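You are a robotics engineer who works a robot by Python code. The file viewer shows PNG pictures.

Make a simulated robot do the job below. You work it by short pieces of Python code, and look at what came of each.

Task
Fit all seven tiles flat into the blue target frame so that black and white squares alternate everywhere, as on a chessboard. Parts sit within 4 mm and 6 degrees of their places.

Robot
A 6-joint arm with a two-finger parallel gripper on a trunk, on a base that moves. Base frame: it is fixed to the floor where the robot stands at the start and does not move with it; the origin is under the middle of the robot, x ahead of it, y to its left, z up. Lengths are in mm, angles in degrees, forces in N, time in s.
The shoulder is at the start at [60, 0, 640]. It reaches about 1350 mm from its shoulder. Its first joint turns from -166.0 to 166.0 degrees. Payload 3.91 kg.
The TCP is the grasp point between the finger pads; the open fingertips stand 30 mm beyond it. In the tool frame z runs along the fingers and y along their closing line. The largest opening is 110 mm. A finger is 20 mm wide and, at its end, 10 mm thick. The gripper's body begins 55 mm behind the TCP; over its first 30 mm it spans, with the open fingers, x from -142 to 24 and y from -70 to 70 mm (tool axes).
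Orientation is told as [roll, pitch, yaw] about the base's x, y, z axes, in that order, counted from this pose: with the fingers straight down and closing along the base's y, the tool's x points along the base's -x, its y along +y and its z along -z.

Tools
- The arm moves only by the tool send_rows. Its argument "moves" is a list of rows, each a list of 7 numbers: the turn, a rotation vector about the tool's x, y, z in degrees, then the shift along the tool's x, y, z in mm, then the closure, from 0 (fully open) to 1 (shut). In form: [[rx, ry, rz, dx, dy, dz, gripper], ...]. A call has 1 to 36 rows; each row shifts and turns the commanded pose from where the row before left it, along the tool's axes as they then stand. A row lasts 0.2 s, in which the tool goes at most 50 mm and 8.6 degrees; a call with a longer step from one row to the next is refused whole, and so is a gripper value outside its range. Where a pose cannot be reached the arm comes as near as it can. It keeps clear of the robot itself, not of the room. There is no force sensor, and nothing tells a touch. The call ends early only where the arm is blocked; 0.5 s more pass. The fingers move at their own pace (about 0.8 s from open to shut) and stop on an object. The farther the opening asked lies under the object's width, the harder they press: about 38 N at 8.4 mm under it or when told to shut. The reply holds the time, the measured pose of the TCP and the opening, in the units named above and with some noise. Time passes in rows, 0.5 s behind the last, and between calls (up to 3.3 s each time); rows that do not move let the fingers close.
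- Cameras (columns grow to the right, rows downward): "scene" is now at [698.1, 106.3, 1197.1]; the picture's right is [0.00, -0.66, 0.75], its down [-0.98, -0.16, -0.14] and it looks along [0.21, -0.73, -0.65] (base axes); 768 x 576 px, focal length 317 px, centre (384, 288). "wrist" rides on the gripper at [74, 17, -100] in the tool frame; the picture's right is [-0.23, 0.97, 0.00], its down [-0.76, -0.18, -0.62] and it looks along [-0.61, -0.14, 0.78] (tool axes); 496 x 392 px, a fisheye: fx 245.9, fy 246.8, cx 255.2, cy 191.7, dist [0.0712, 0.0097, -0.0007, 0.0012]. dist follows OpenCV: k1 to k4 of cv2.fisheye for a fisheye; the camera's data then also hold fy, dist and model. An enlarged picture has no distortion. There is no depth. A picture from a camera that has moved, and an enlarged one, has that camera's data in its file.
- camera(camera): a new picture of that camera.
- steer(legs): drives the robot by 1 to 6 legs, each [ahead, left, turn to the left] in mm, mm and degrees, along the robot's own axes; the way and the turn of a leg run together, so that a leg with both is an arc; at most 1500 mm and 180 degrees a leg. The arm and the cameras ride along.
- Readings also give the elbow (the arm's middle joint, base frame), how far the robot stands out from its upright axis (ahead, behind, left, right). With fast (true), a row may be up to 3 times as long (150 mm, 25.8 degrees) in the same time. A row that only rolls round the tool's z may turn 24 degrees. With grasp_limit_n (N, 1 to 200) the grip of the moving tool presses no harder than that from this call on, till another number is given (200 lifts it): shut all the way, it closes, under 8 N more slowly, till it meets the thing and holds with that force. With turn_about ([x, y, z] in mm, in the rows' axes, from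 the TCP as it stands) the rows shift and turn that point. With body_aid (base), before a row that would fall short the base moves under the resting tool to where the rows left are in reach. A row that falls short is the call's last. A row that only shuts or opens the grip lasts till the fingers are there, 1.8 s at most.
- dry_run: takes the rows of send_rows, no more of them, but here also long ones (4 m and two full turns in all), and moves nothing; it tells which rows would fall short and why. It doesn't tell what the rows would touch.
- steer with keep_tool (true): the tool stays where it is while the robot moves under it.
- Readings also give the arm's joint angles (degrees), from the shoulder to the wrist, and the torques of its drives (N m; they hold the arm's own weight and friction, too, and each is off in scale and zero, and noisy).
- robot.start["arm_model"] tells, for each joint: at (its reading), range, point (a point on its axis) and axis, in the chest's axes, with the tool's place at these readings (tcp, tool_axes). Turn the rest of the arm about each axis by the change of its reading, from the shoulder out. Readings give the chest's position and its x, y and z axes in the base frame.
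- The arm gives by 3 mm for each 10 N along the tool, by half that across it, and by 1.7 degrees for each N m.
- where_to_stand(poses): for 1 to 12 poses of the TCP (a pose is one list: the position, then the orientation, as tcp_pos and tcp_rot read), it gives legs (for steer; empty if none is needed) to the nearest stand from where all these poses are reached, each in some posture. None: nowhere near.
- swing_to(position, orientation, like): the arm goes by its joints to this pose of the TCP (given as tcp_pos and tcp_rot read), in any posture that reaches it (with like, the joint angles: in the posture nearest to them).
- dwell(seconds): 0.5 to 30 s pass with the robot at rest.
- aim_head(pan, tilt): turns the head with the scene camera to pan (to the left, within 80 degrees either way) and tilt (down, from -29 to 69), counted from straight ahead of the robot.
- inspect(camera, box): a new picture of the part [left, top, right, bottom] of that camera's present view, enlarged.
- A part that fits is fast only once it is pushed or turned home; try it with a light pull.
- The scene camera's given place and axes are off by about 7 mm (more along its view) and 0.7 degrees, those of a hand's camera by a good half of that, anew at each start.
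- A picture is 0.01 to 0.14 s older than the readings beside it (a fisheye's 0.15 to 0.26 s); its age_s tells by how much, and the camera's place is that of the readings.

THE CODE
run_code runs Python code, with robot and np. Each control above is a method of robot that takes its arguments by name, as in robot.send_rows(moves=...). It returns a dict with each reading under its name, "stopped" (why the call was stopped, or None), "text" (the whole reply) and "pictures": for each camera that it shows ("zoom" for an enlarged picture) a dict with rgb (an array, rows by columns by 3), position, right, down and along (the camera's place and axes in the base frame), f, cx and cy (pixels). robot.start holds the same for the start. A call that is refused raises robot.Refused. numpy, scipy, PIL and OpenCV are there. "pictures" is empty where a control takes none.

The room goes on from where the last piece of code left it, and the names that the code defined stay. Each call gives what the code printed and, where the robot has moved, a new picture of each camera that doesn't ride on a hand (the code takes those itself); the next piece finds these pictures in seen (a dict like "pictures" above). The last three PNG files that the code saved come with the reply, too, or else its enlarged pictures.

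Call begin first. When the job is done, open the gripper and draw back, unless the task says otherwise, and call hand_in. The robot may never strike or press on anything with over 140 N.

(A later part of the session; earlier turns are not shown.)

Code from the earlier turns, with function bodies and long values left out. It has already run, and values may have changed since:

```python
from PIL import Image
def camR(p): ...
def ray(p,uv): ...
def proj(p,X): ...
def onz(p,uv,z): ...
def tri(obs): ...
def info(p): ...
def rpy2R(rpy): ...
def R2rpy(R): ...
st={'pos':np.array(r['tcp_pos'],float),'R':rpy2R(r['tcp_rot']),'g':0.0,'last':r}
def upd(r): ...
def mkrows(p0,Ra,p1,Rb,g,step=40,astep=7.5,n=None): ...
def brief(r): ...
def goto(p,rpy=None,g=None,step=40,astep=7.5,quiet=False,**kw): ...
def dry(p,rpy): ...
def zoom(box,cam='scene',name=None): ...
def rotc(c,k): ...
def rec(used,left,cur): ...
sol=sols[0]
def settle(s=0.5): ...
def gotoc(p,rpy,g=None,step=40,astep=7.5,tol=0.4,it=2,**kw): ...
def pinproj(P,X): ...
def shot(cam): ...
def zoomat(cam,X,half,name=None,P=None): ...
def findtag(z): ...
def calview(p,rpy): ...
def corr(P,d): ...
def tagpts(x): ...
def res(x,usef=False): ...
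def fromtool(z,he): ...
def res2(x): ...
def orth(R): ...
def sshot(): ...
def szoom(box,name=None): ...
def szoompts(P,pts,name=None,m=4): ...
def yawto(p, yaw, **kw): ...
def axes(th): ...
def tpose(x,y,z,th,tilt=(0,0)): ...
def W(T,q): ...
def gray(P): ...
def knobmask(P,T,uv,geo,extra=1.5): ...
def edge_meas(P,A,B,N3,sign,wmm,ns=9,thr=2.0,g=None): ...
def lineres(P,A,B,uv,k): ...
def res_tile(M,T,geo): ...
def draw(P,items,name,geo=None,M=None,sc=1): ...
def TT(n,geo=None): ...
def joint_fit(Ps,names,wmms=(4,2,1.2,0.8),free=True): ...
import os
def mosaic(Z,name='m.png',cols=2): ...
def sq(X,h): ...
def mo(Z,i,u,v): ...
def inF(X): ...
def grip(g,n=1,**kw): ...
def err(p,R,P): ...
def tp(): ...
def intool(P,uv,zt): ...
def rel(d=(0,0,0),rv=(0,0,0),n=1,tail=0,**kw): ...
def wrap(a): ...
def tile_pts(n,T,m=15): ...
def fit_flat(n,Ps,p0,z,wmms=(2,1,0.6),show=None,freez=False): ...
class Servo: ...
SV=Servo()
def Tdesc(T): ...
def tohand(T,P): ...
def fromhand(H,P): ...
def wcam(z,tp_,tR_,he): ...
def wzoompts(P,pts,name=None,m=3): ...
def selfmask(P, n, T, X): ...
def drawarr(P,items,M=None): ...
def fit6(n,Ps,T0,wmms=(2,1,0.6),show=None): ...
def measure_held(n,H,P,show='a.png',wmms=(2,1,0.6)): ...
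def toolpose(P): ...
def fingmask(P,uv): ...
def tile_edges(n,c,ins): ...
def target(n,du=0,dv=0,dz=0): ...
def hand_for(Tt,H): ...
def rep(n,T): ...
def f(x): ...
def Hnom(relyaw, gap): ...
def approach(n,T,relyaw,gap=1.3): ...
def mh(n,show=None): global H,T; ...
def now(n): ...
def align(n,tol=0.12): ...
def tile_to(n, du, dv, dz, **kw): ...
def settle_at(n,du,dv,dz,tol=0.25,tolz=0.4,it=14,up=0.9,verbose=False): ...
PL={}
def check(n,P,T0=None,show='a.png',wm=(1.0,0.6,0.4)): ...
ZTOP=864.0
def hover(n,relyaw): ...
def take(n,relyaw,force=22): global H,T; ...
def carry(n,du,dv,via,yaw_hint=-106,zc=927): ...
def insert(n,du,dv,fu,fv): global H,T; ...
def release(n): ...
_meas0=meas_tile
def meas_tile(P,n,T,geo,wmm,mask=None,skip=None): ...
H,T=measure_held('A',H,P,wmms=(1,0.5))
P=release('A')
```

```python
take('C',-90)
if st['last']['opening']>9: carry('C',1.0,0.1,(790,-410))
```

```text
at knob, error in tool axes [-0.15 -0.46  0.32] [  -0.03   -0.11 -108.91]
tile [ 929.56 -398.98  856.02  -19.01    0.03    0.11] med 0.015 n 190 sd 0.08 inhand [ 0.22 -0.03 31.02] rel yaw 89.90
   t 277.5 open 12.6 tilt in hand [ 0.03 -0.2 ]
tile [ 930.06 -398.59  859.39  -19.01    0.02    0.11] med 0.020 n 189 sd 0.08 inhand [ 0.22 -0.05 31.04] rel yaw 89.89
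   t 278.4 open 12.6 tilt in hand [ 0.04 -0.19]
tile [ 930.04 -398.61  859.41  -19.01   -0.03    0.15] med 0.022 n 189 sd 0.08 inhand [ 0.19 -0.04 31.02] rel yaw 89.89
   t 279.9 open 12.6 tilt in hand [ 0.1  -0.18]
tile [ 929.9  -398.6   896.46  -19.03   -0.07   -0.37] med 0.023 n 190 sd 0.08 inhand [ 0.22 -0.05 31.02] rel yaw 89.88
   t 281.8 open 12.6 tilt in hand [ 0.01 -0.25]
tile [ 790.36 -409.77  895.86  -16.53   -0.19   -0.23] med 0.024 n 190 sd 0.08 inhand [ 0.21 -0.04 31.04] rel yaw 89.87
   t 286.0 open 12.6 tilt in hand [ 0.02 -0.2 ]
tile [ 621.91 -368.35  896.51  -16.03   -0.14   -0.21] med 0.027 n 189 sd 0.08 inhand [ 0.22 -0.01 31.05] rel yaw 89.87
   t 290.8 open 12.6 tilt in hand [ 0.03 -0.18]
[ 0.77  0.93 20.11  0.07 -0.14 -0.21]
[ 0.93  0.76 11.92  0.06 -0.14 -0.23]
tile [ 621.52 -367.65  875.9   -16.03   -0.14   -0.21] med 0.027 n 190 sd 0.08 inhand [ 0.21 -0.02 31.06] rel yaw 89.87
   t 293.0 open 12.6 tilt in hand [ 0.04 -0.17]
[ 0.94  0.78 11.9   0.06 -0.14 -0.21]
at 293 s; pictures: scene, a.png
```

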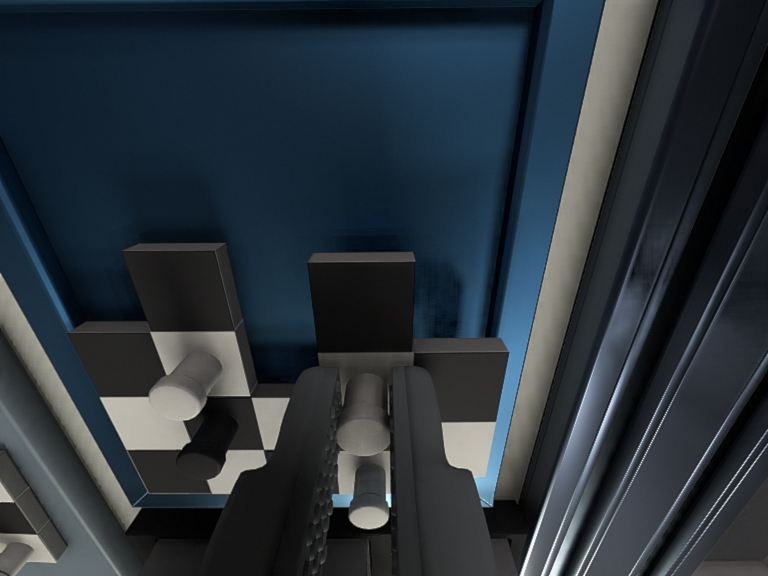

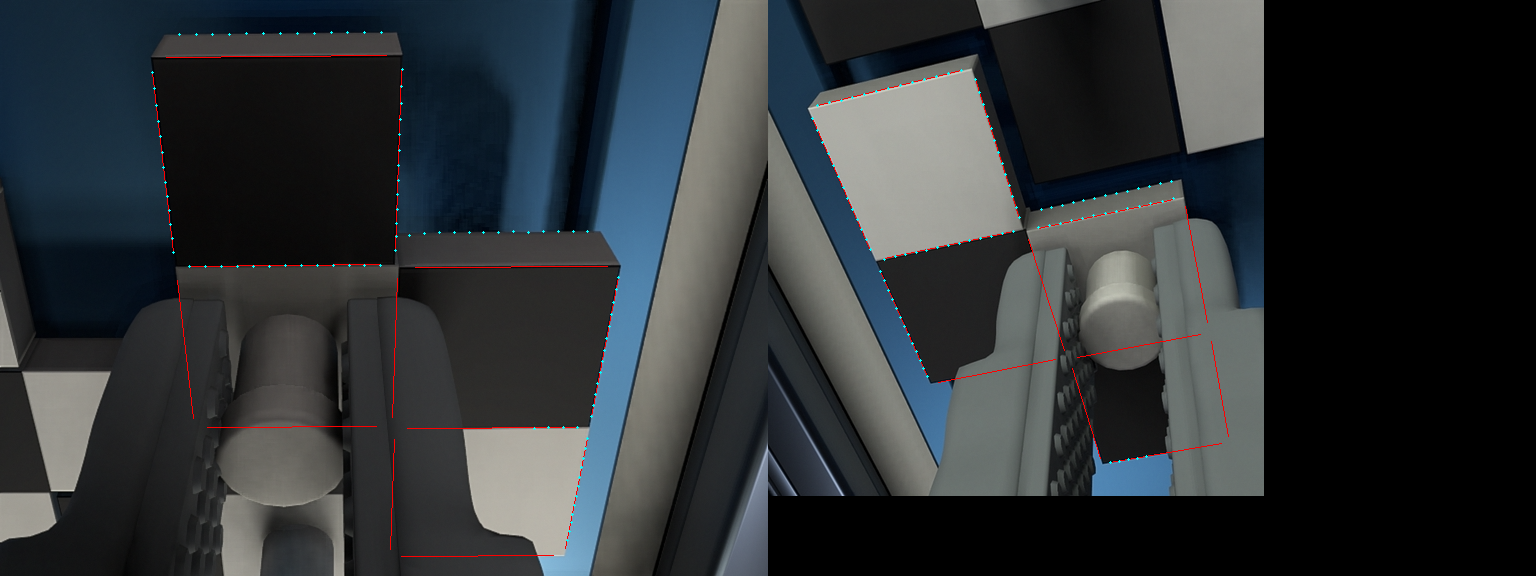

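```python
ok=insert('C',1.0,0.0,-0.5,0.1)
```

```text
rot err [-0.07  0.02 -0.08]
above [ 1.04  0.15  9.97  0.08  0.07 -0.02]
dz 8 [0.58 0.06 8.12 0.11 0.02 0.09] in-hand change [0.02 0.01 0.05] [ 0.09 -0.08 -0.03] n 149
dz 6.5 [ 1.15 -0.11  7.43  0.11  0.02  0.07] in-hand change [0.02 0.01 0.04] [ 0.08 -0.07 -0.03] n 150
dz 5 [ 1.23 -0.22  5.31  0.11 -0.01  0.16] in-hand change [0.02 0.01 0.06] [ 0.16 -0.12 -0.03] n 120
dz 3.5 [ 1.8  -0.39  3.63  0.1   0.01  0.13] in-hand change [0.02 0.01 0.05] [ 0.13 -0.1  -0.02] n 120
dz 2 [0.95 0.26 2.23 0.1  0.02 0.11] in-hand change [0.02 0.02 0.05] [ 0.11 -0.08 -0.02] n 118
dz 1 [0.51 0.19 0.53 0.11 0.02 0.15] in-hand change [0.02 0.01 0.05] [ 0.15 -0.1  -0.03] n 118
final [-0.26  0.    0.38  0.08  0.07 -0.02]
tile [ 622.6  -366.7   864.32  -15.97   -0.02    0.19] med 0.030 n 118 sd 0.1 inhand [ 0.24 -0.01 31.12] rel yaw 89.91
   t 305.9 open 12.6 tilt in hand [0.18 0.  ]
[-0.27 -0.    0.32  0.12 -0.02  0.19]
at 306 s; pictures: scene, a.png
```

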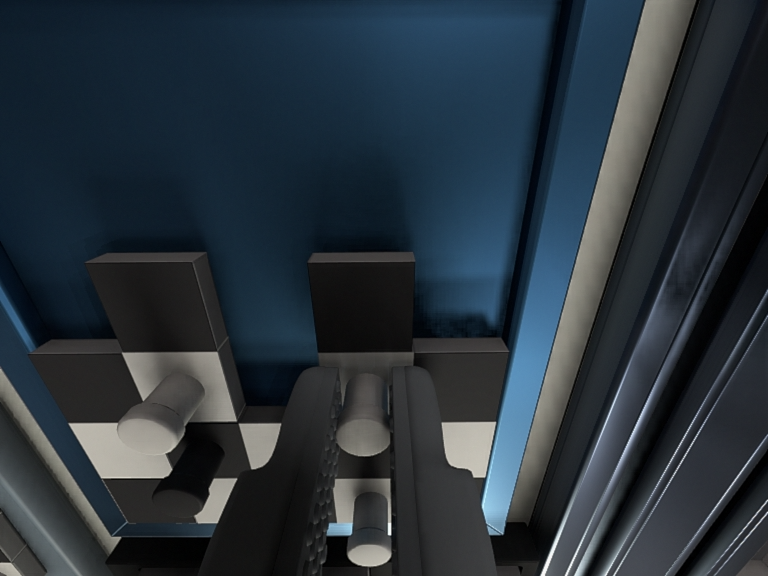

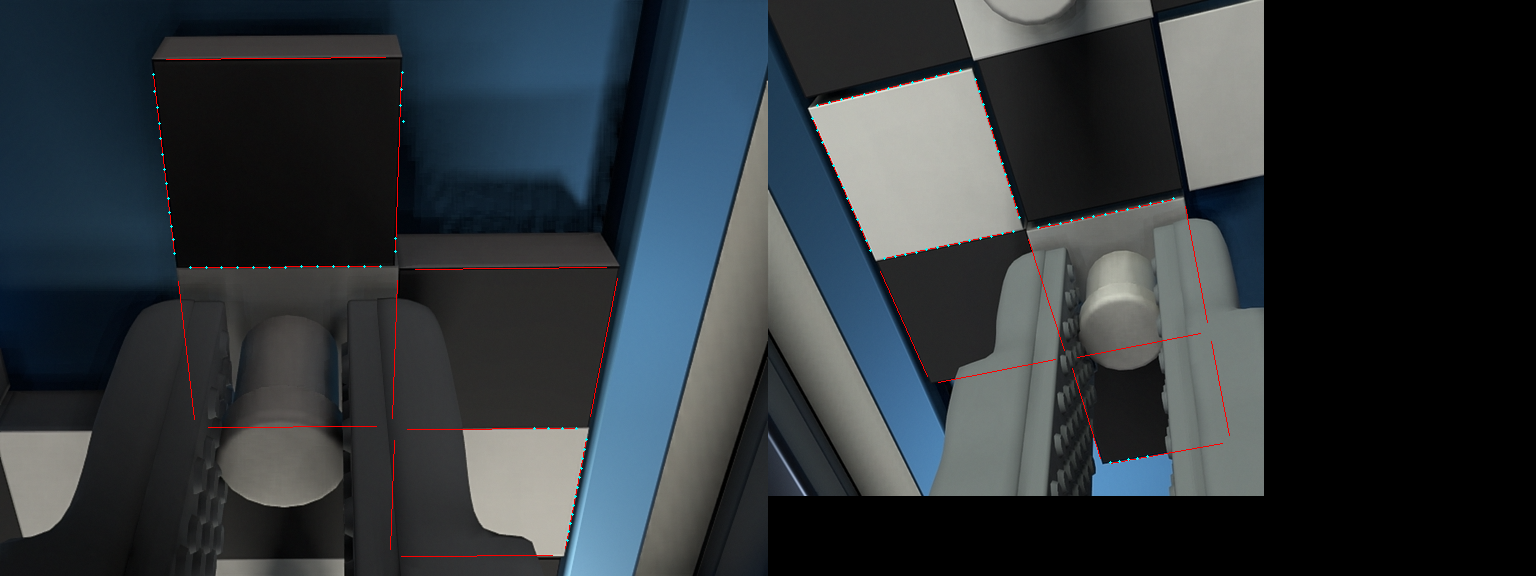

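```python
P=release('C')
for k in('G','E','A'): PL[k]=check(k,P,show=None)
Image.fromarray(P['rgb']).save('c.png')
os.remove('a.png')
hover('D',0)
```

```text
open 18.7 hand moved [ 0.07 -0.37  0.05]
C rests at [-0.28  0.09 -0.01  0.08  0.08 -0.  ] med 0.017 n 198 sd 0.09
G rests at [-0.18 -0.15 -0.04 -0.01  0.25  0.03] med 0.014 n 126 sd 0.11
E rests at [ 0.01 -0.08  0.05  0.08 -0.12 -0.11] med 0.020 n 209 sd 0.05
A rests at [-0.64  0.01 -0.01  0.09 -0.3   0.05] med 0.009 n 78 sd 0.34
t 314.2 pos [ 887.45 -490.64  945.32] rpy [  0.21  -0.07 -17.94] open 29.4 J [30.7, 39.4, 0.0, 46.1, 0.2, 94.1, -12.8]
t 315.6 pos [ 888.03 -487.25  918.71] rpy [ -0.26   0.   -17.95] open 29.4 J [30.5, 38.7, 0.0, 50.2, -0.2, 90.7, -12.5]
D on tray [ 888.08 -488.4   856.12  -18.02   -0.2    -0.02] med 0.023 n 291 was [ 887.97 -488.43  -18.02]
at 316 s; pictures: scene, c.png, b.png
```

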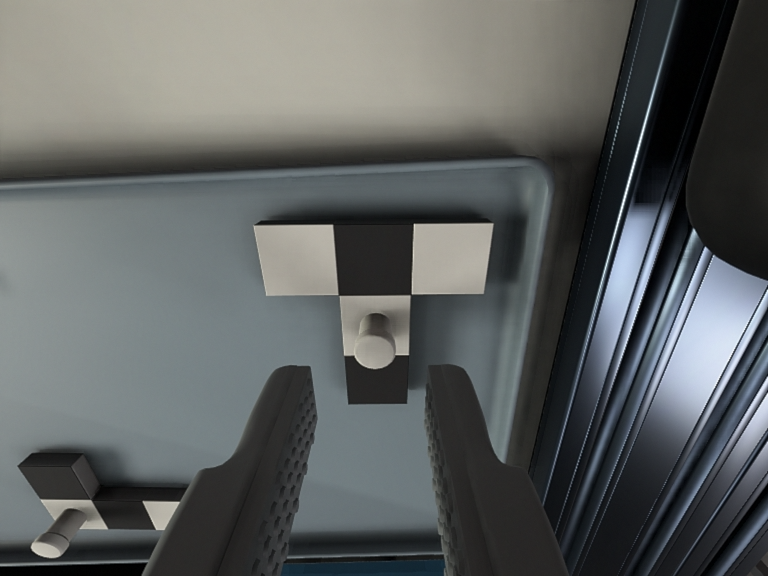

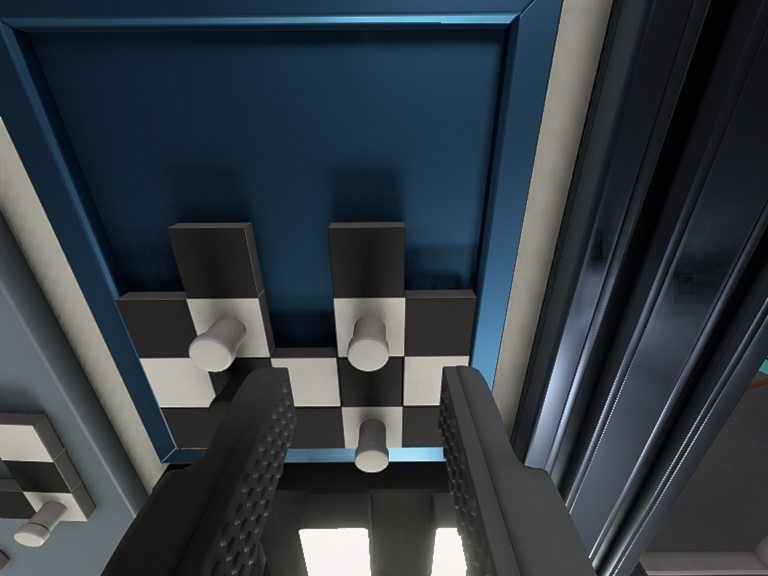

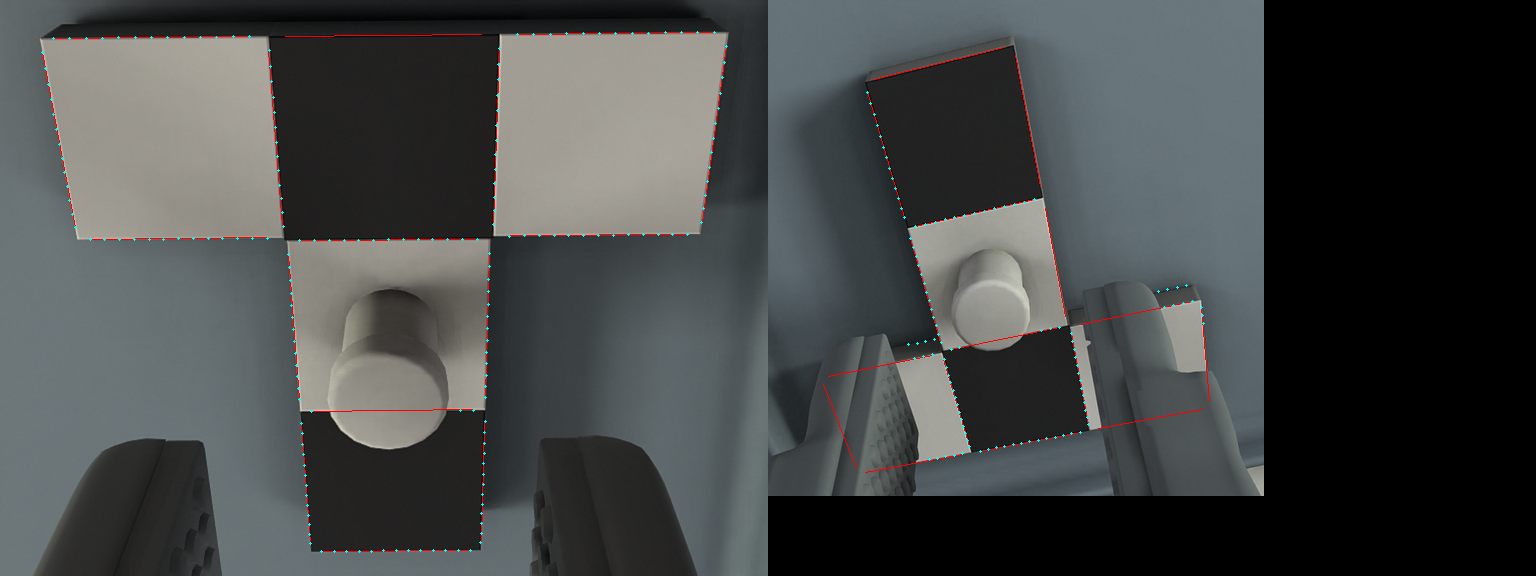

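```python
take('D',0)
if st['last']['opening']>9: carry('D',1.2,0.0,(790,-430))
```

```text
at knob, error in tool axes [ 0.41 -0.19 -0.42] [ -0.25   0.01 -17.95]
tile [ 888.03 -488.46  856.08  -17.73   -0.15   -0.  ] med 0.021 n 226 sd 0.04 inhand [-0.66 -0.02 31.76] rel yaw 0.23
   t 320.9 open 12.8 tilt in hand [ 0.25 -0.05]
tile [ 888.4  -488.04  859.2   -17.71   -0.11    0.02] med 0.026 n 225 sd 0.04 inhand [-0.65 -0.02 31.77] rel yaw 0.23
   t 321.8 open 12.8 tilt in hand [ 0.24 -0.05]
tile [ 888.3  -488.14  859.2   -17.72   -0.09    0.05] med 0.025 n 225 sd 0.04 inhand [-0.65 -0.02 31.77] rel yaw 0.23
   t 323.3 open 12.8 tilt in hand [ 0.21 -0.06]
tile [ 888.08 -488.51  895.53  -17.73   -0.15   -0.32] med 0.026 n 224 sd 0.04 inhand [-0.61 -0.01 31.79] rel yaw 0.22
   t 325.3 open 12.8 tilt in hand [ 0.19 -0.07]
tile [ 839.42 -459.11  895.39  -62.03   -0.28   -0.32] med 0.046 n 221 sd 0.05 inhand [-0.61 -0.02 31.8 ] rel yaw 0.21
   t 328.3 open 12.8 tilt in hand [ 0.12 -0.08]
tile [ 790.4  -429.77  894.26 -106.27    0.25   -0.04] med 0.040 n 221 sd 0.05 inhand [-0.64 -0.08 31.83] rel yaw 0.14
   t 331.3 open 12.8 tilt in hand [-0.01 -0.06]
tile [ 639.11 -400.02  894.76 -106.23    0.34   -0.12] med 0.034 n 218 sd 0.05 inhand [-0.59 -0.06 31.83] rel yaw 0.15
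   t 335.9 open 12.8 tilt in hand [-0.12 -0.11]
[ 1.25 -0.25 19.96 -0.14  0.35 -0.11]
[ 2.02 -0.5  11.46 -0.14  0.34 -0.14]
tile [ 640.21 -401.12  875.33 -106.22    0.35   -0.11] med 0.036 n 228 sd 0.04 inhand [-0.59 -0.06 31.85] rel yaw 0.17
   t 337.8 open 12.8 tilt in hand [-0.13 -0.09]
[ 1.92 -0.47 11.33 -0.13  0.35 -0.11]
at 338 s; pictures: scene, a.png
```

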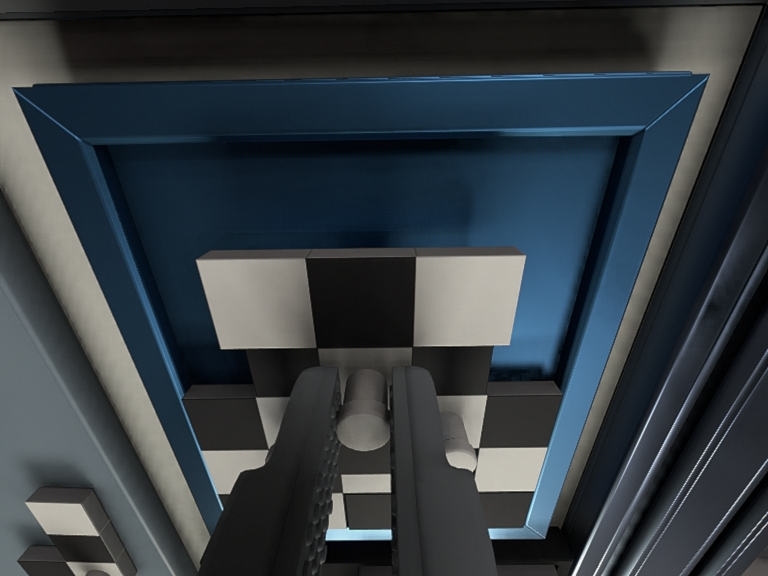

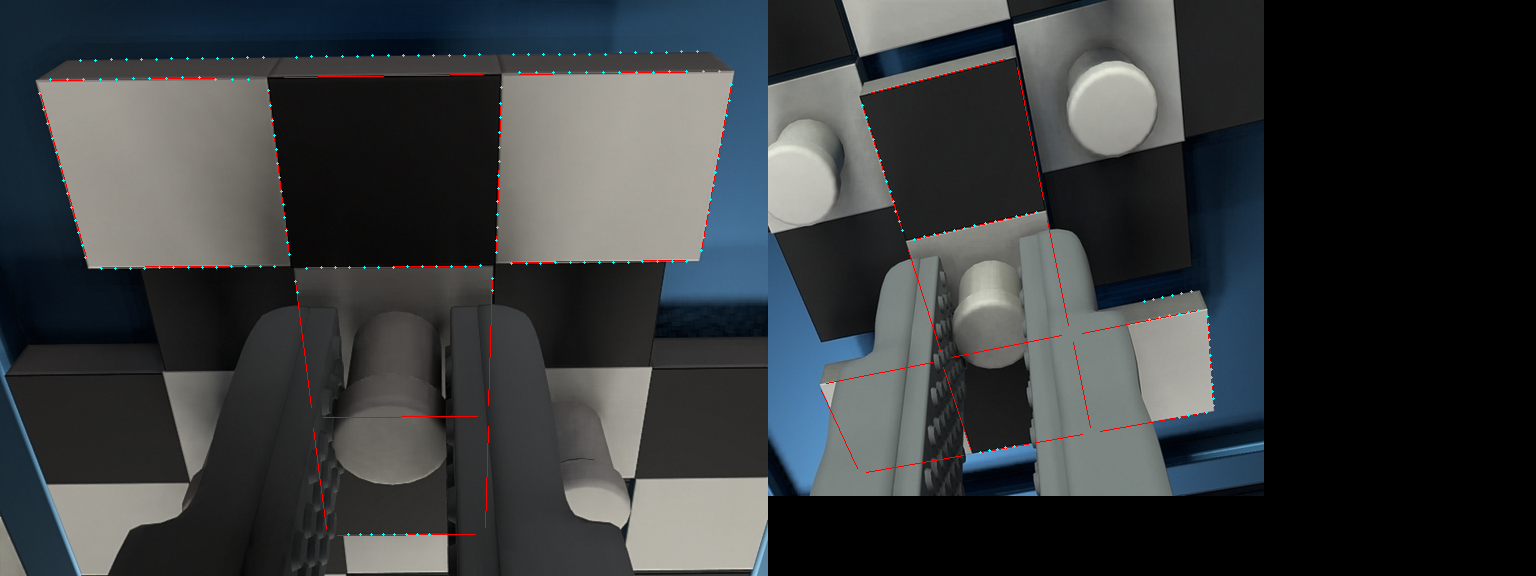

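```python
ok=insert('D',1.2,0.0,-0.25,0.0)
```

```text
rot err [ 0.15 -0.14  0.09]
above [ 1.06  0.07  9.42 -0.15 -0.12  0.17]
dz 8 [ 0.56 -0.01  8.53 -0.15  0.03  0.07] in-hand change [ 0.06 -0.01 -0.  ] [-0.05  0.17 -0.  ] n 183
dz 6.5 [ 1.25 -0.08  5.61 -0.11  0.2   0.01] in-hand change [ 0.07 -0.03 -0.08] [-0.06  0.35 -0.04] n 162
dz 5 [ 0.77  0.78  4.71 -0.11  0.22  0.  ] in-hand change [ 0.07 -0.03 -0.08] [-0.06  0.37 -0.04] n 162
dz 3.5 [ 1.03  0.6   3.4  -0.11  0.24 -0.01] in-hand change [ 0.07 -0.03 -0.08] [-0.06  0.39 -0.04] n 162
dz 2 [ 0.68  0.49  2.5  -0.11  0.25 -0.01] in-hand change [ 0.08 -0.03 -0.08] [-0.06  0.41 -0.04] n 162
dz 1 [ 0.94  0.3   1.1  -0.12  0.28 -0.02] in-hand change [ 0.08 -0.02 -0.08] [-0.05  0.44 -0.03] n 162
final [-0.35  0.16  0.21 -0.16 -0.14  0.16]
tile [ 640.26 -398.67  864.41 -106.21    0.31   -0.03] med 0.032 n 162 sd 0.06 inhand [-0.5  -0.08 31.76] rel yaw 0.20
   t 354.4 open 12.8 tilt in hand [-0.6  -0.15]
[-0.45  0.17  0.41 -0.12  0.31 -0.03]
at 354 s; pictures: scene, a.png
```

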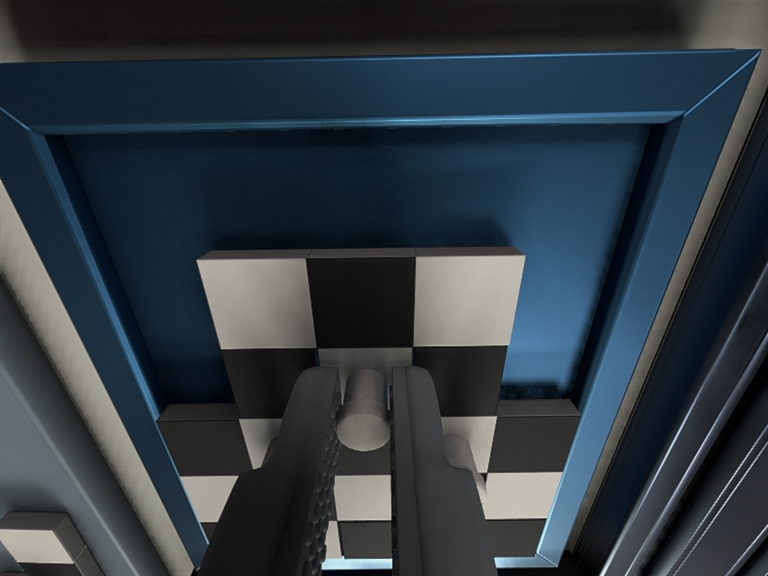

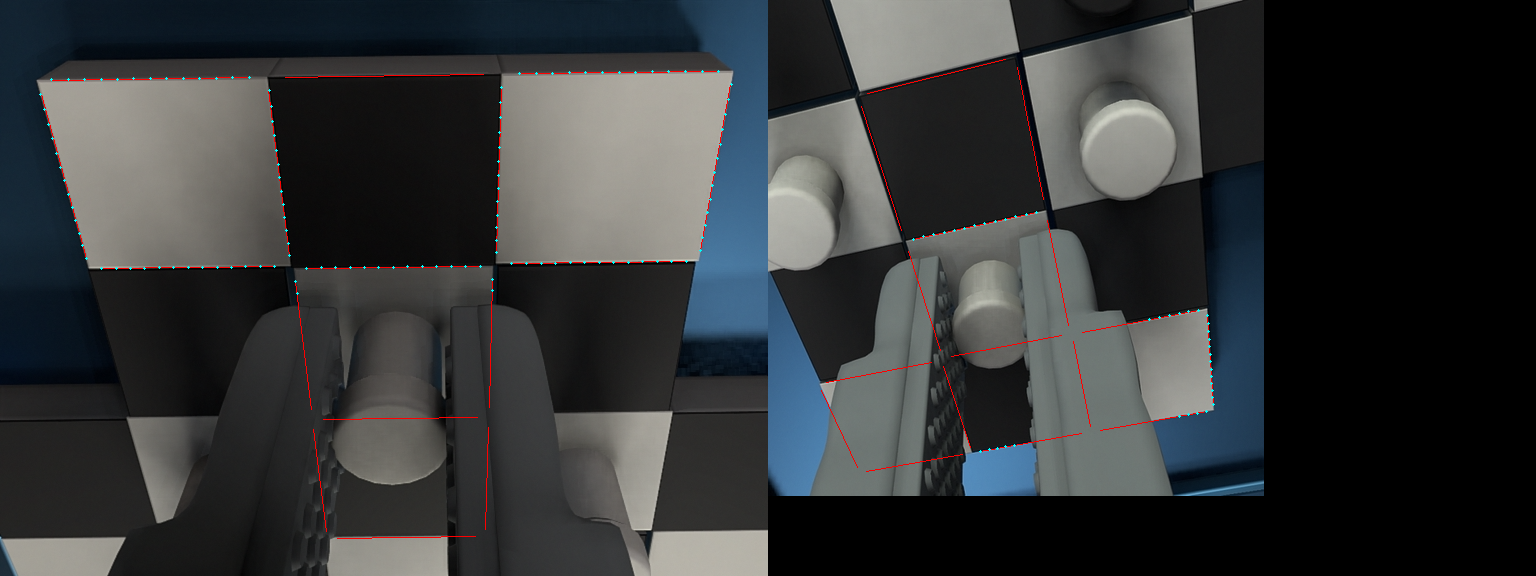

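```python
P=release('D')
for k in('G','E','C'): PL[k]=check(k,P,show=None)
Image.fromarray(P['rgb']).save('c.png')
os.remove('a.png')
hover('F',90)
```

```text
open 18.4 hand moved [-0.63  0.41  0.32]
D rests at [-0.49  0.27  0.07 -0.17  0.16 -0.12] med 0.037 n 243 sd 0.06
G rests at [-0.16 -0.15 -0.01 -0.03  0.14  0.06] med 0.018 n 158 sd 0.06
E rests at [ 0.01 -0.08  0.01  0.05 -0.33 -0.21] med 0.015 n 145 sd 0.19
C rests at [-0.27  0.1  -0.    0.11 -0.13  0.16] med 0.015 n 142 sd 0.10
t 366.6 pos [ 828.2  -302.31  945.43] rpy [-0.04  0.19 69.86] open 29.7 J [21.5, 22.5, 0.0, 73.8, -0.2, 83.4, -91.3]
t 368.1 pos [ 830.06 -299.33  917.11] rpy [-0.01 -0.34 69.84] open 29.7 J [21.4, 22.8, 0.0, 76.3, 0.4, 80.6, -91.2]
F on tray [ 828.88 -299.66  856.17  -20.09    0.01   -0.1 ] med 0.025 n 249 was [ 828.94 -299.85  -20.24]
at 368 s; pictures: scene, c.png, b.png
```

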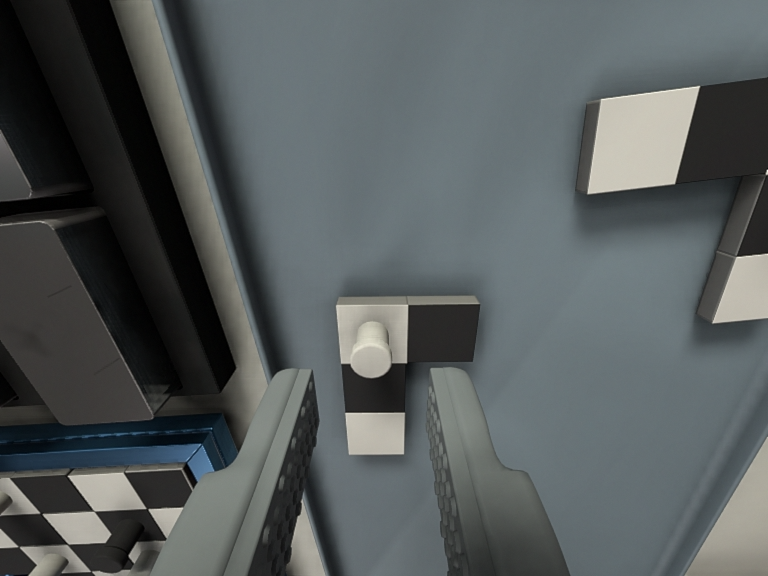

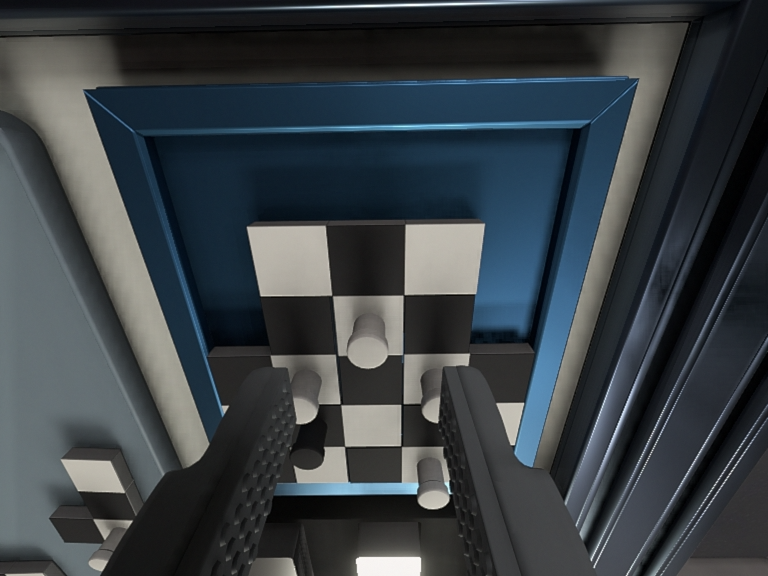

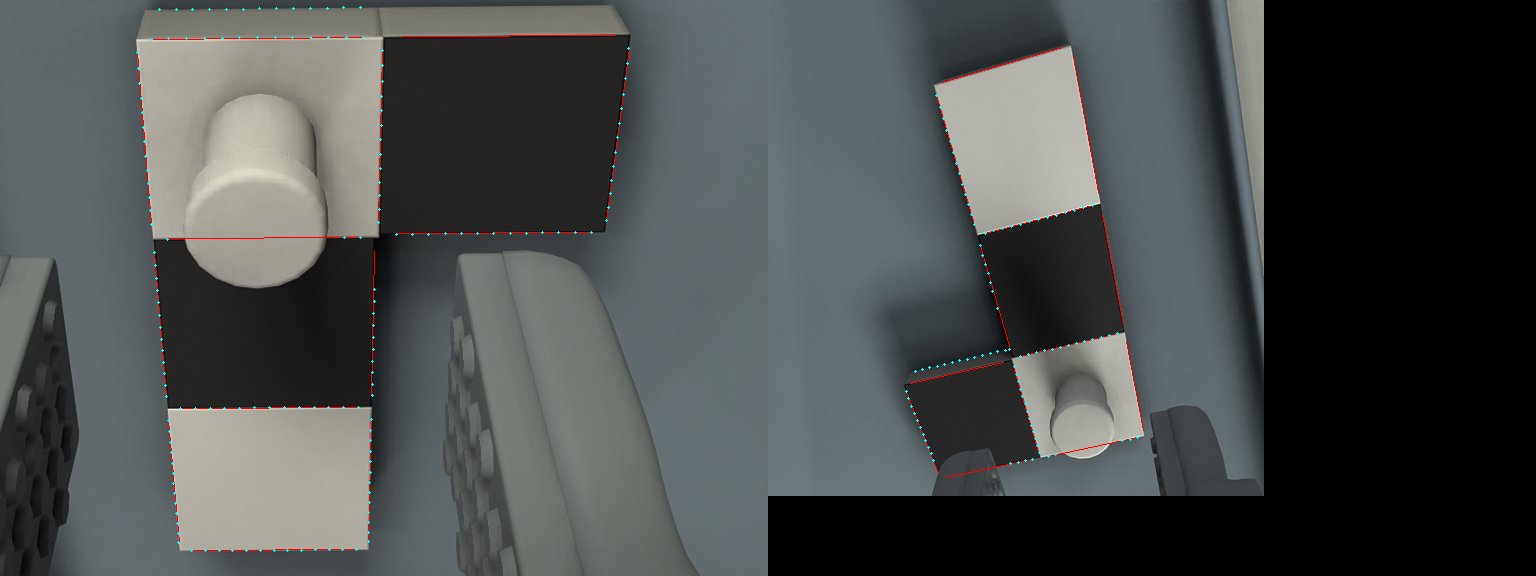

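```python
take('F',90,force=25)
if st['last']['opening']>9: carry('F',0.1,-0.1,(820,-420))
```

```text
at knob, error in tool axes [ 0.19 -0.27 -0.21] [-0.01 -0.34 69.84]
tile [ 828.78 -299.81  856.02  -20.35   -0.37   -0.05] med 0.025 n 156 sd 0.05 inhand [ 0.59  0.03 31.33] rel yaw -90.18
   t 373.8 open 12.5 tilt in hand [-0.29 -0.15]
tile [ 828.87 -300.49  859.2   -20.37   -0.32   -0.01] med 0.030 n 156 sd 0.05 inhand [ 0.59  0.01 31.34] rel yaw -90.20
   t 374.7 open 12.5 tilt in hand [-0.27 -0.17]
tile [ 828.89 -300.49  859.3   -20.36   -0.3    -0.04] med 0.028 n 156 sd 0.05 inhand [ 0.58  0.01 31.35] rel yaw -90.20
   t 376.2 open 12.5 tilt in hand [-0.23 -0.17]
tile [ 827.79 -300.41  895.83  -20.51    0.06    0.51] med 0.029 n 156 sd 0.05 inhand [ 0.56  0.01 31.34] rel yaw -90.34
   t 378.2 open 12.5 tilt in hand [-0.15 -0.28]
tile [ 825.64 -339.5   895.25  -78.87    0.65    0.  ] med 0.025 n 151 sd 0.07 inhand [ 0.57  0.01 31.36] rel yaw -90.31
   t 381.9 open 12.5 tilt in hand [-0.13 -0.28]
tile [ 822.12 -380.24  896.17 -137.54    0.25   -0.3 ] med 0.020 n 151 sd 0.06 inhand [ 0.61  0.02 31.32] rel yaw -90.19
   t 385.6 open 12.5 tilt in hand [-0.   -0.28]
tile [ 820.19 -418.69  896.53  163.59   -0.21   -0.12] med 0.014 n 159 sd 0.05 inhand [ 0.56  0.03 31.36] rel yaw -90.13
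   t 389.4 open 12.5 tilt in hand [ 0.07 -0.18]
tile [ 676.22 -463.81  894.97  164.1    -0.26   -0.14] med 0.015 n 138 sd 0.05 inhand [ 0.53  0.02 31.38] rel yaw -90.14
   t 393.9 open 12.5 tilt in hand [ 0.16 -0.19]
[ 0.5   0.29 19.96  0.19 -0.27 -0.15]
[ 1.13  0.03 10.97  0.19 -0.26 -0.13]
tile [ 675.79 -464.3   875.25  164.08   -0.31   -0.11] med 0.017 n 151 sd 0.05 inhand [ 0.53  0.   31.39] rel yaw -90.17
   t 396.0 open 12.5 tilt in hand [ 0.22 -0.17]
[ 0.77 -0.16 11.25  0.17 -0.31 -0.11]
at 396 s; pictures: scene, a.png
```

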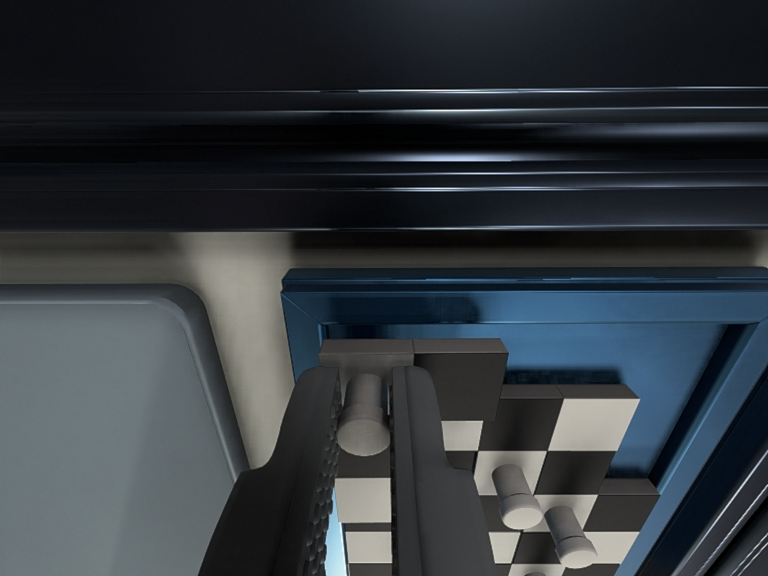

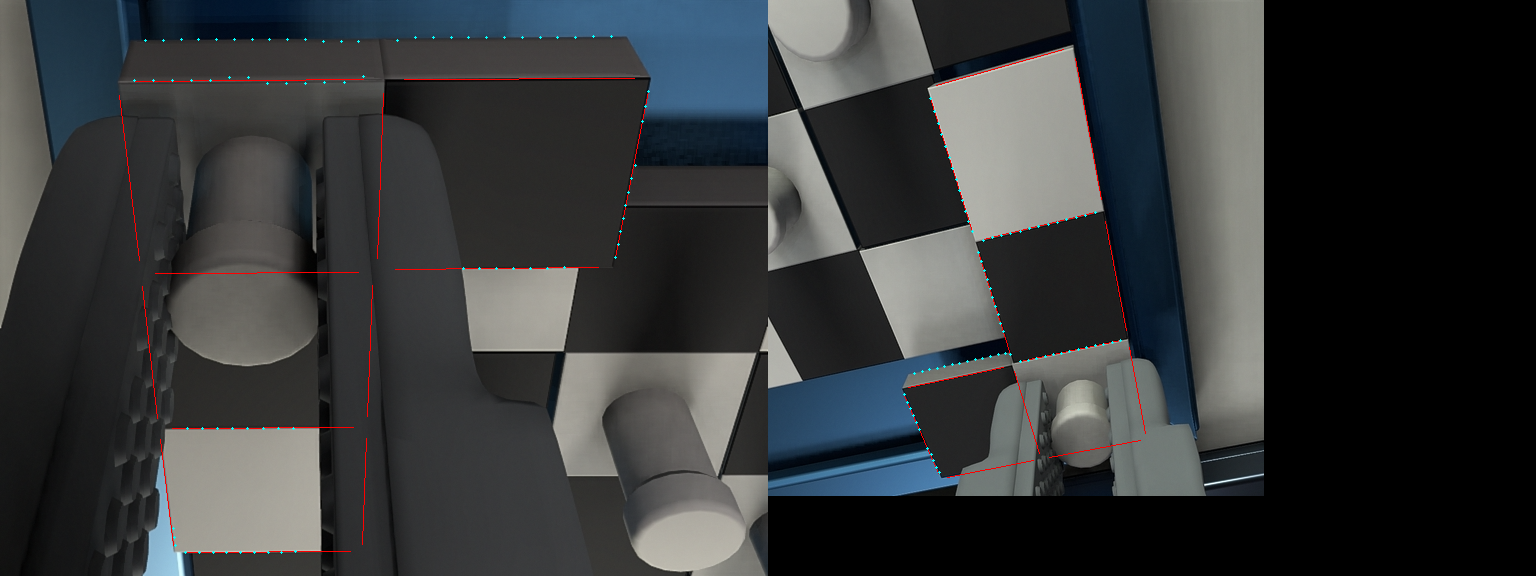

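```python
ok=insert('F',0.1,-0.1,0.15,-0.3)
```

```text
rot err [-0.08 -0.05  0.06]
above [ 0.26 -0.39  9.14 -0.14  0.08  0.07]
dz 8 [-0.25  0.5   8.32 -0.15 -0.15  0.11] in-hand change [-0.06  0.    0.01] [-0.02 -0.23  0.01] n 111
dz 6.5 [ 0.42  0.33  6.44 -0.15 -0.2   0.05] in-hand change [-0.06 -0.02 -0.  ] [-0.09 -0.26  0.01] n 92
dz 5 [-0.01  0.24  4.54 -0.14 -0.21  0.1 ] in-hand change [-0.07  0.   -0.01] [-0.05 -0.29  0.  ] n 91
dz 3.5 [ 0.04 -0.    3.03 -0.13 -0.22  0.18] in-hand change [-0.07  0.02  0.  ] [ 0.02 -0.31 -0.01] n 91
dz 2 [ 0.61 -0.16  2.13 -0.14 -0.24  0.13] in-hand change [-0.08  0.    0.  ] [-0.02 -0.33  0.01] n 92
dz 1 [ 0.18 -0.25  1.26 -0.13 -0.3   0.12] in-hand change [-0.08  0.01 -0.02] [-0.05 -0.38 -0.01] n 91
final [ 0.21 -0.06  0.18 -0.13  0.12  0.06]
tile [ 675.85 -463.87  864.08  163.81    0.01    0.07] med 0.014 n 93 sd 0.13 inhand [ 0.49 -0.   31.4 ] rel yaw -90.13
   t 418.5 open 12.5 tilt in hand [ 0.33 -0.19]
[ 0.33 -0.09  0.08 -0.1   0.01  0.07]
at 419 s; pictures: scene, a.png
```

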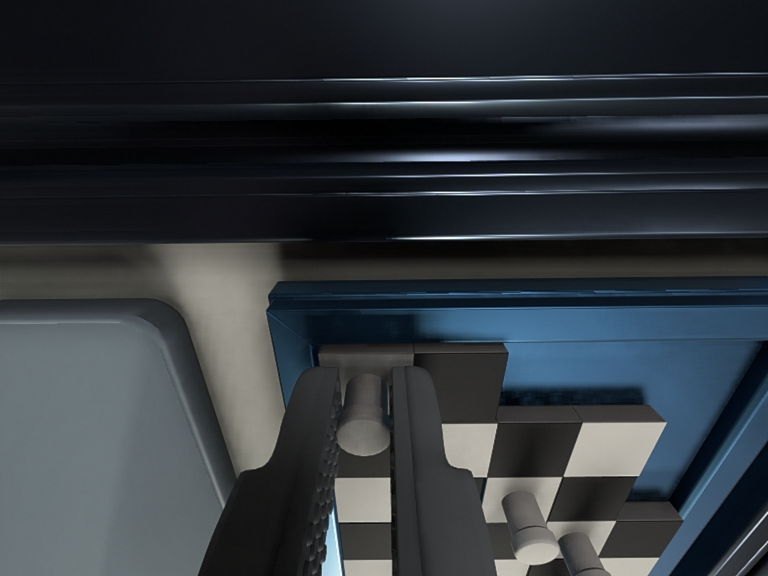

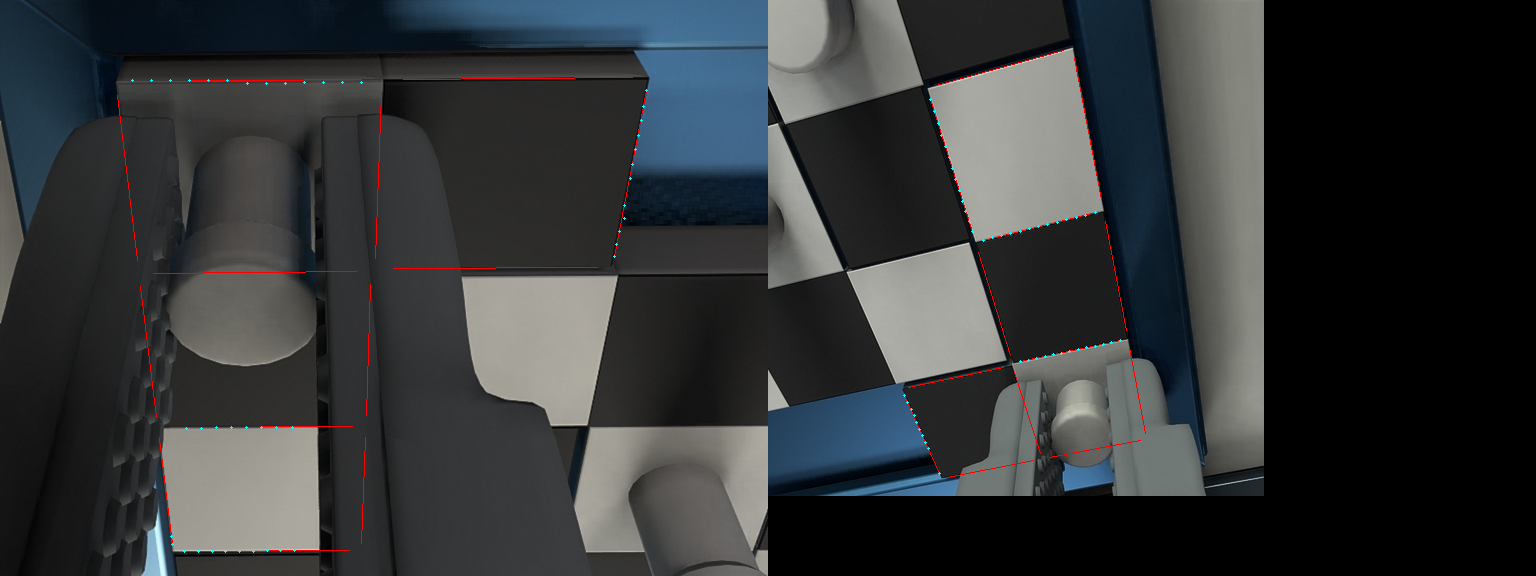

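```python
P=release('F')
for k in('D',): PL[k]=check(k,P,show=None)
Image.fromarray(P['rgb']).save('c.png')
os.remove('a.png')
hover('B',90)
```

```text
open 18.8 hand moved [0.27 0.33 0.34]
F rests at [ 0.33 -0.06 -0.05 -0.12  0.11 -0.01] med 0.022 n 170 sd 0.08
D rests at [-0.36  0.15  0.1  -0.16  0.09 -0.02] med 0.022 n 242 sd 0.05
t 430.2 pos [ 976.82 -280.46  943.67] rpy [-0.22  0.4  75.78] open 29.7 J [16.9, 38.8, 0.0, 47.4, -0.4, 93.2, -92.7]
t 431.7 pos [ 974.83 -279.07  917.74] rpy [-0.14 -0.14 75.75] open 29.7 J [17.0, 38.0, 0.0, 51.4, 0.2, 90.1, -92.8]
B on tray [ 974.46 -279.18  856.13  -14.09    0.05   -0.05] med 0.024 n 389 was [ 974.37 -279.34  -14.18]
at 432 s; pictures: scene, c.png, b.png
```

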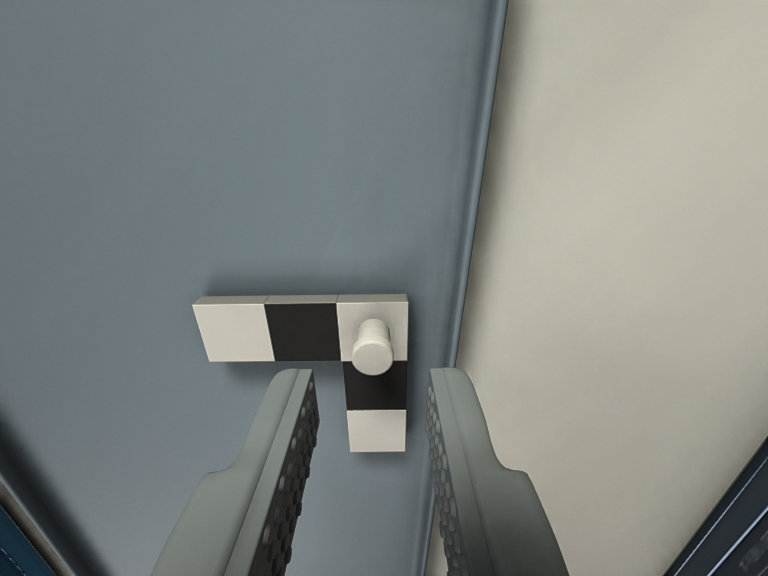

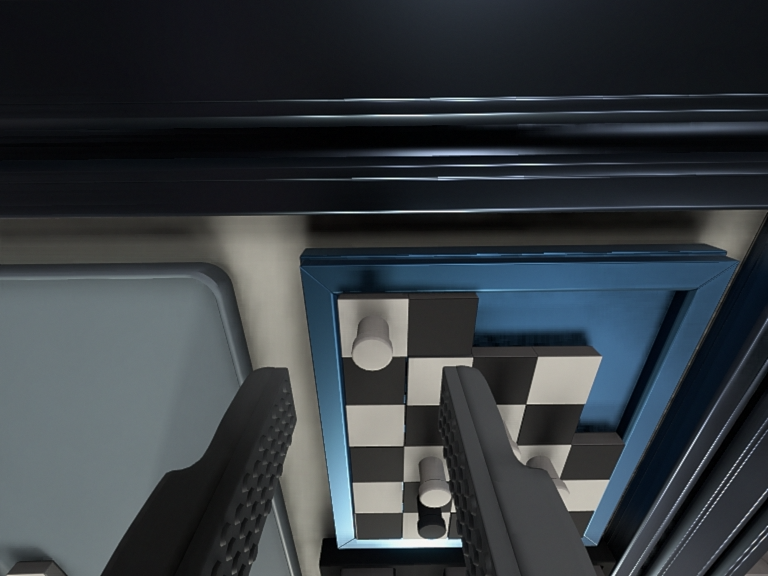

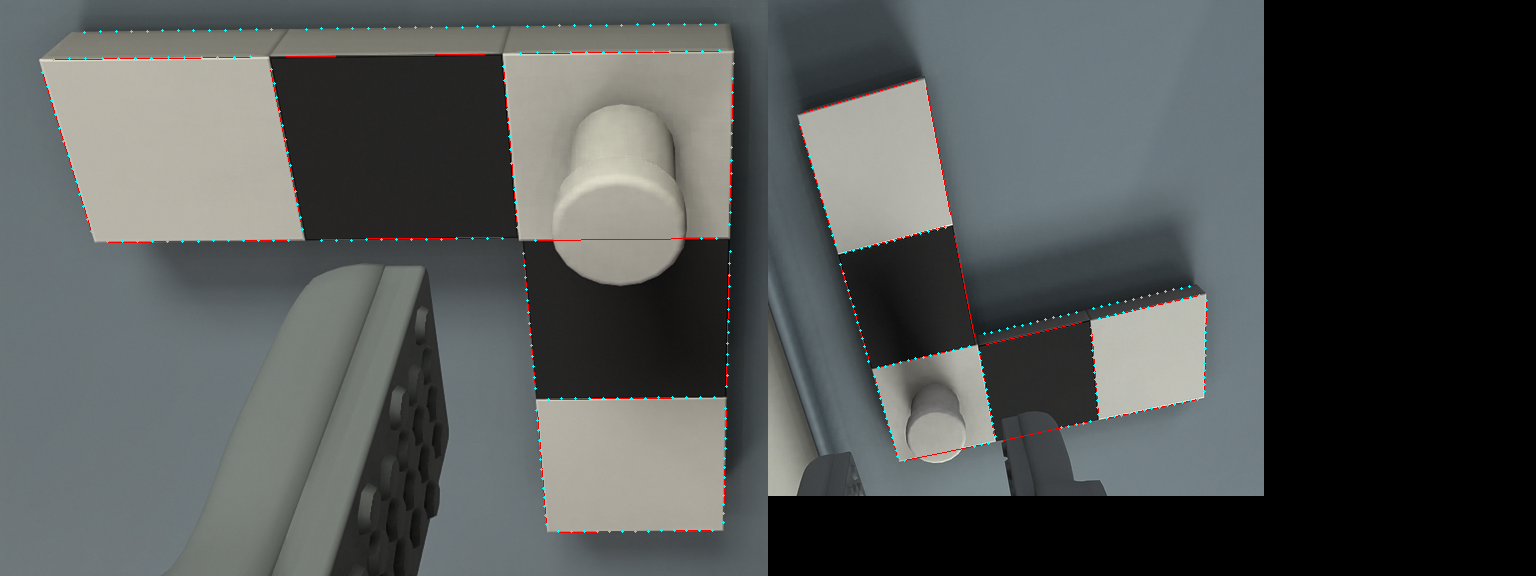

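```python
grip(1-24/110)
take('B',90,force=25)
if st['last']['opening']>9: carry('B',0.0,0.1,(820,-400))
```

```text
at knob, error in tool axes [ 0.   -0.24 -0.2 ] [-0.06 -0.18 75.76]
tile [ 975.08 -279.17  856.04  -14.41    0.03    0.02] med 0.021 n 263 sd 0.03 inhand [-0.4  -0.06 31.6 ] rel yaw -90.16
   t 437.1 open 12.8 tilt in hand [-0.22  0.05]
tile [ 974.9  -279.01  860.05  -14.39    0.09   -0.02] med 0.027 n 268 sd 0.03 inhand [-0.41 -0.05 31.61] rel yaw -90.15
   t 438.0 open 12.8 tilt in hand [-0.21  0.06]
tile [ 974.78 -279.11  860.06  -14.4     0.12   -0.01] med 0.029 n 268 sd 0.03 inhand [-0.41 -0.05 31.62] rel yaw -90.15
   t 439.5 open 12.8 tilt in hand [-0.18  0.06]
tile [ 974.39 -279.39  895.47  -14.44   -0.36   -0.35] med 0.048 n 268 sd 0.03 inhand [-0.4  -0.03 31.61] rel yaw -90.19
   t 441.4 open 12.8 tilt in hand [-0.11  0.09]
tile [ 937.21 -309.57  894.95  -59.75    0.02    0.31] med 0.038 n 268 sd 0.04 inhand [-0.4  -0.01 31.59] rel yaw -90.14
   t 444.5 open 12.8 tilt in hand [-0.05  0.11]
tile [ 896.65 -339.76  894.42 -105.2    -0.05   -0.04] med 0.028 n 269 sd 0.03 inhand [-0.36 -0.02 31.63] rel yaw -90.09
   t 447.8 open 12.8 tilt in hand [-0.08  0.11]
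tile [ 858.59 -370.52  897.01 -150.58    0.01    0.18] med 0.031 n 270 sd 0.03 inhand [-0.38 -0.08 31.66] rel yaw -90.17
   t 450.9 open 12.8 tilt in hand [-0.04  0.05]
tile [ 820.15 -399.75  894.17  164.01   -0.11    0.1 ] med 0.039 n 268 sd 0.03 inhand [-0.41 -0.11 31.66] rel yaw -90.14
   t 454.1 open 12.8 tilt in hand [0.06 0.18]
tile [ 575.62 -435.51  894.83  164.     -0.25   -0.  ] med 0.024 n 258 sd 0.04 inhand [-0.46 -0.12 31.69] rel yaw -90.15
   t 460.5 open 12.8 tilt in hand [0.16 0.05]
[-0.04  0.96 20.23  0.09 -0.24  0.01]
[ 0.16  0.57 11.64  0.09 -0.24 -0.01]
tile [ 575.22 -434.71  875.63  164.02   -0.29    0.05] med 0.025 n 268 sd 0.04 inhand [-0.47 -0.11 31.69] rel yaw -90.14
   t 462.7 open 12.8 tilt in hand [0.22 0.09]
[ 0.21  0.67 11.63  0.11 -0.29  0.05]
at 463 s; pictures: scene, a.png
```

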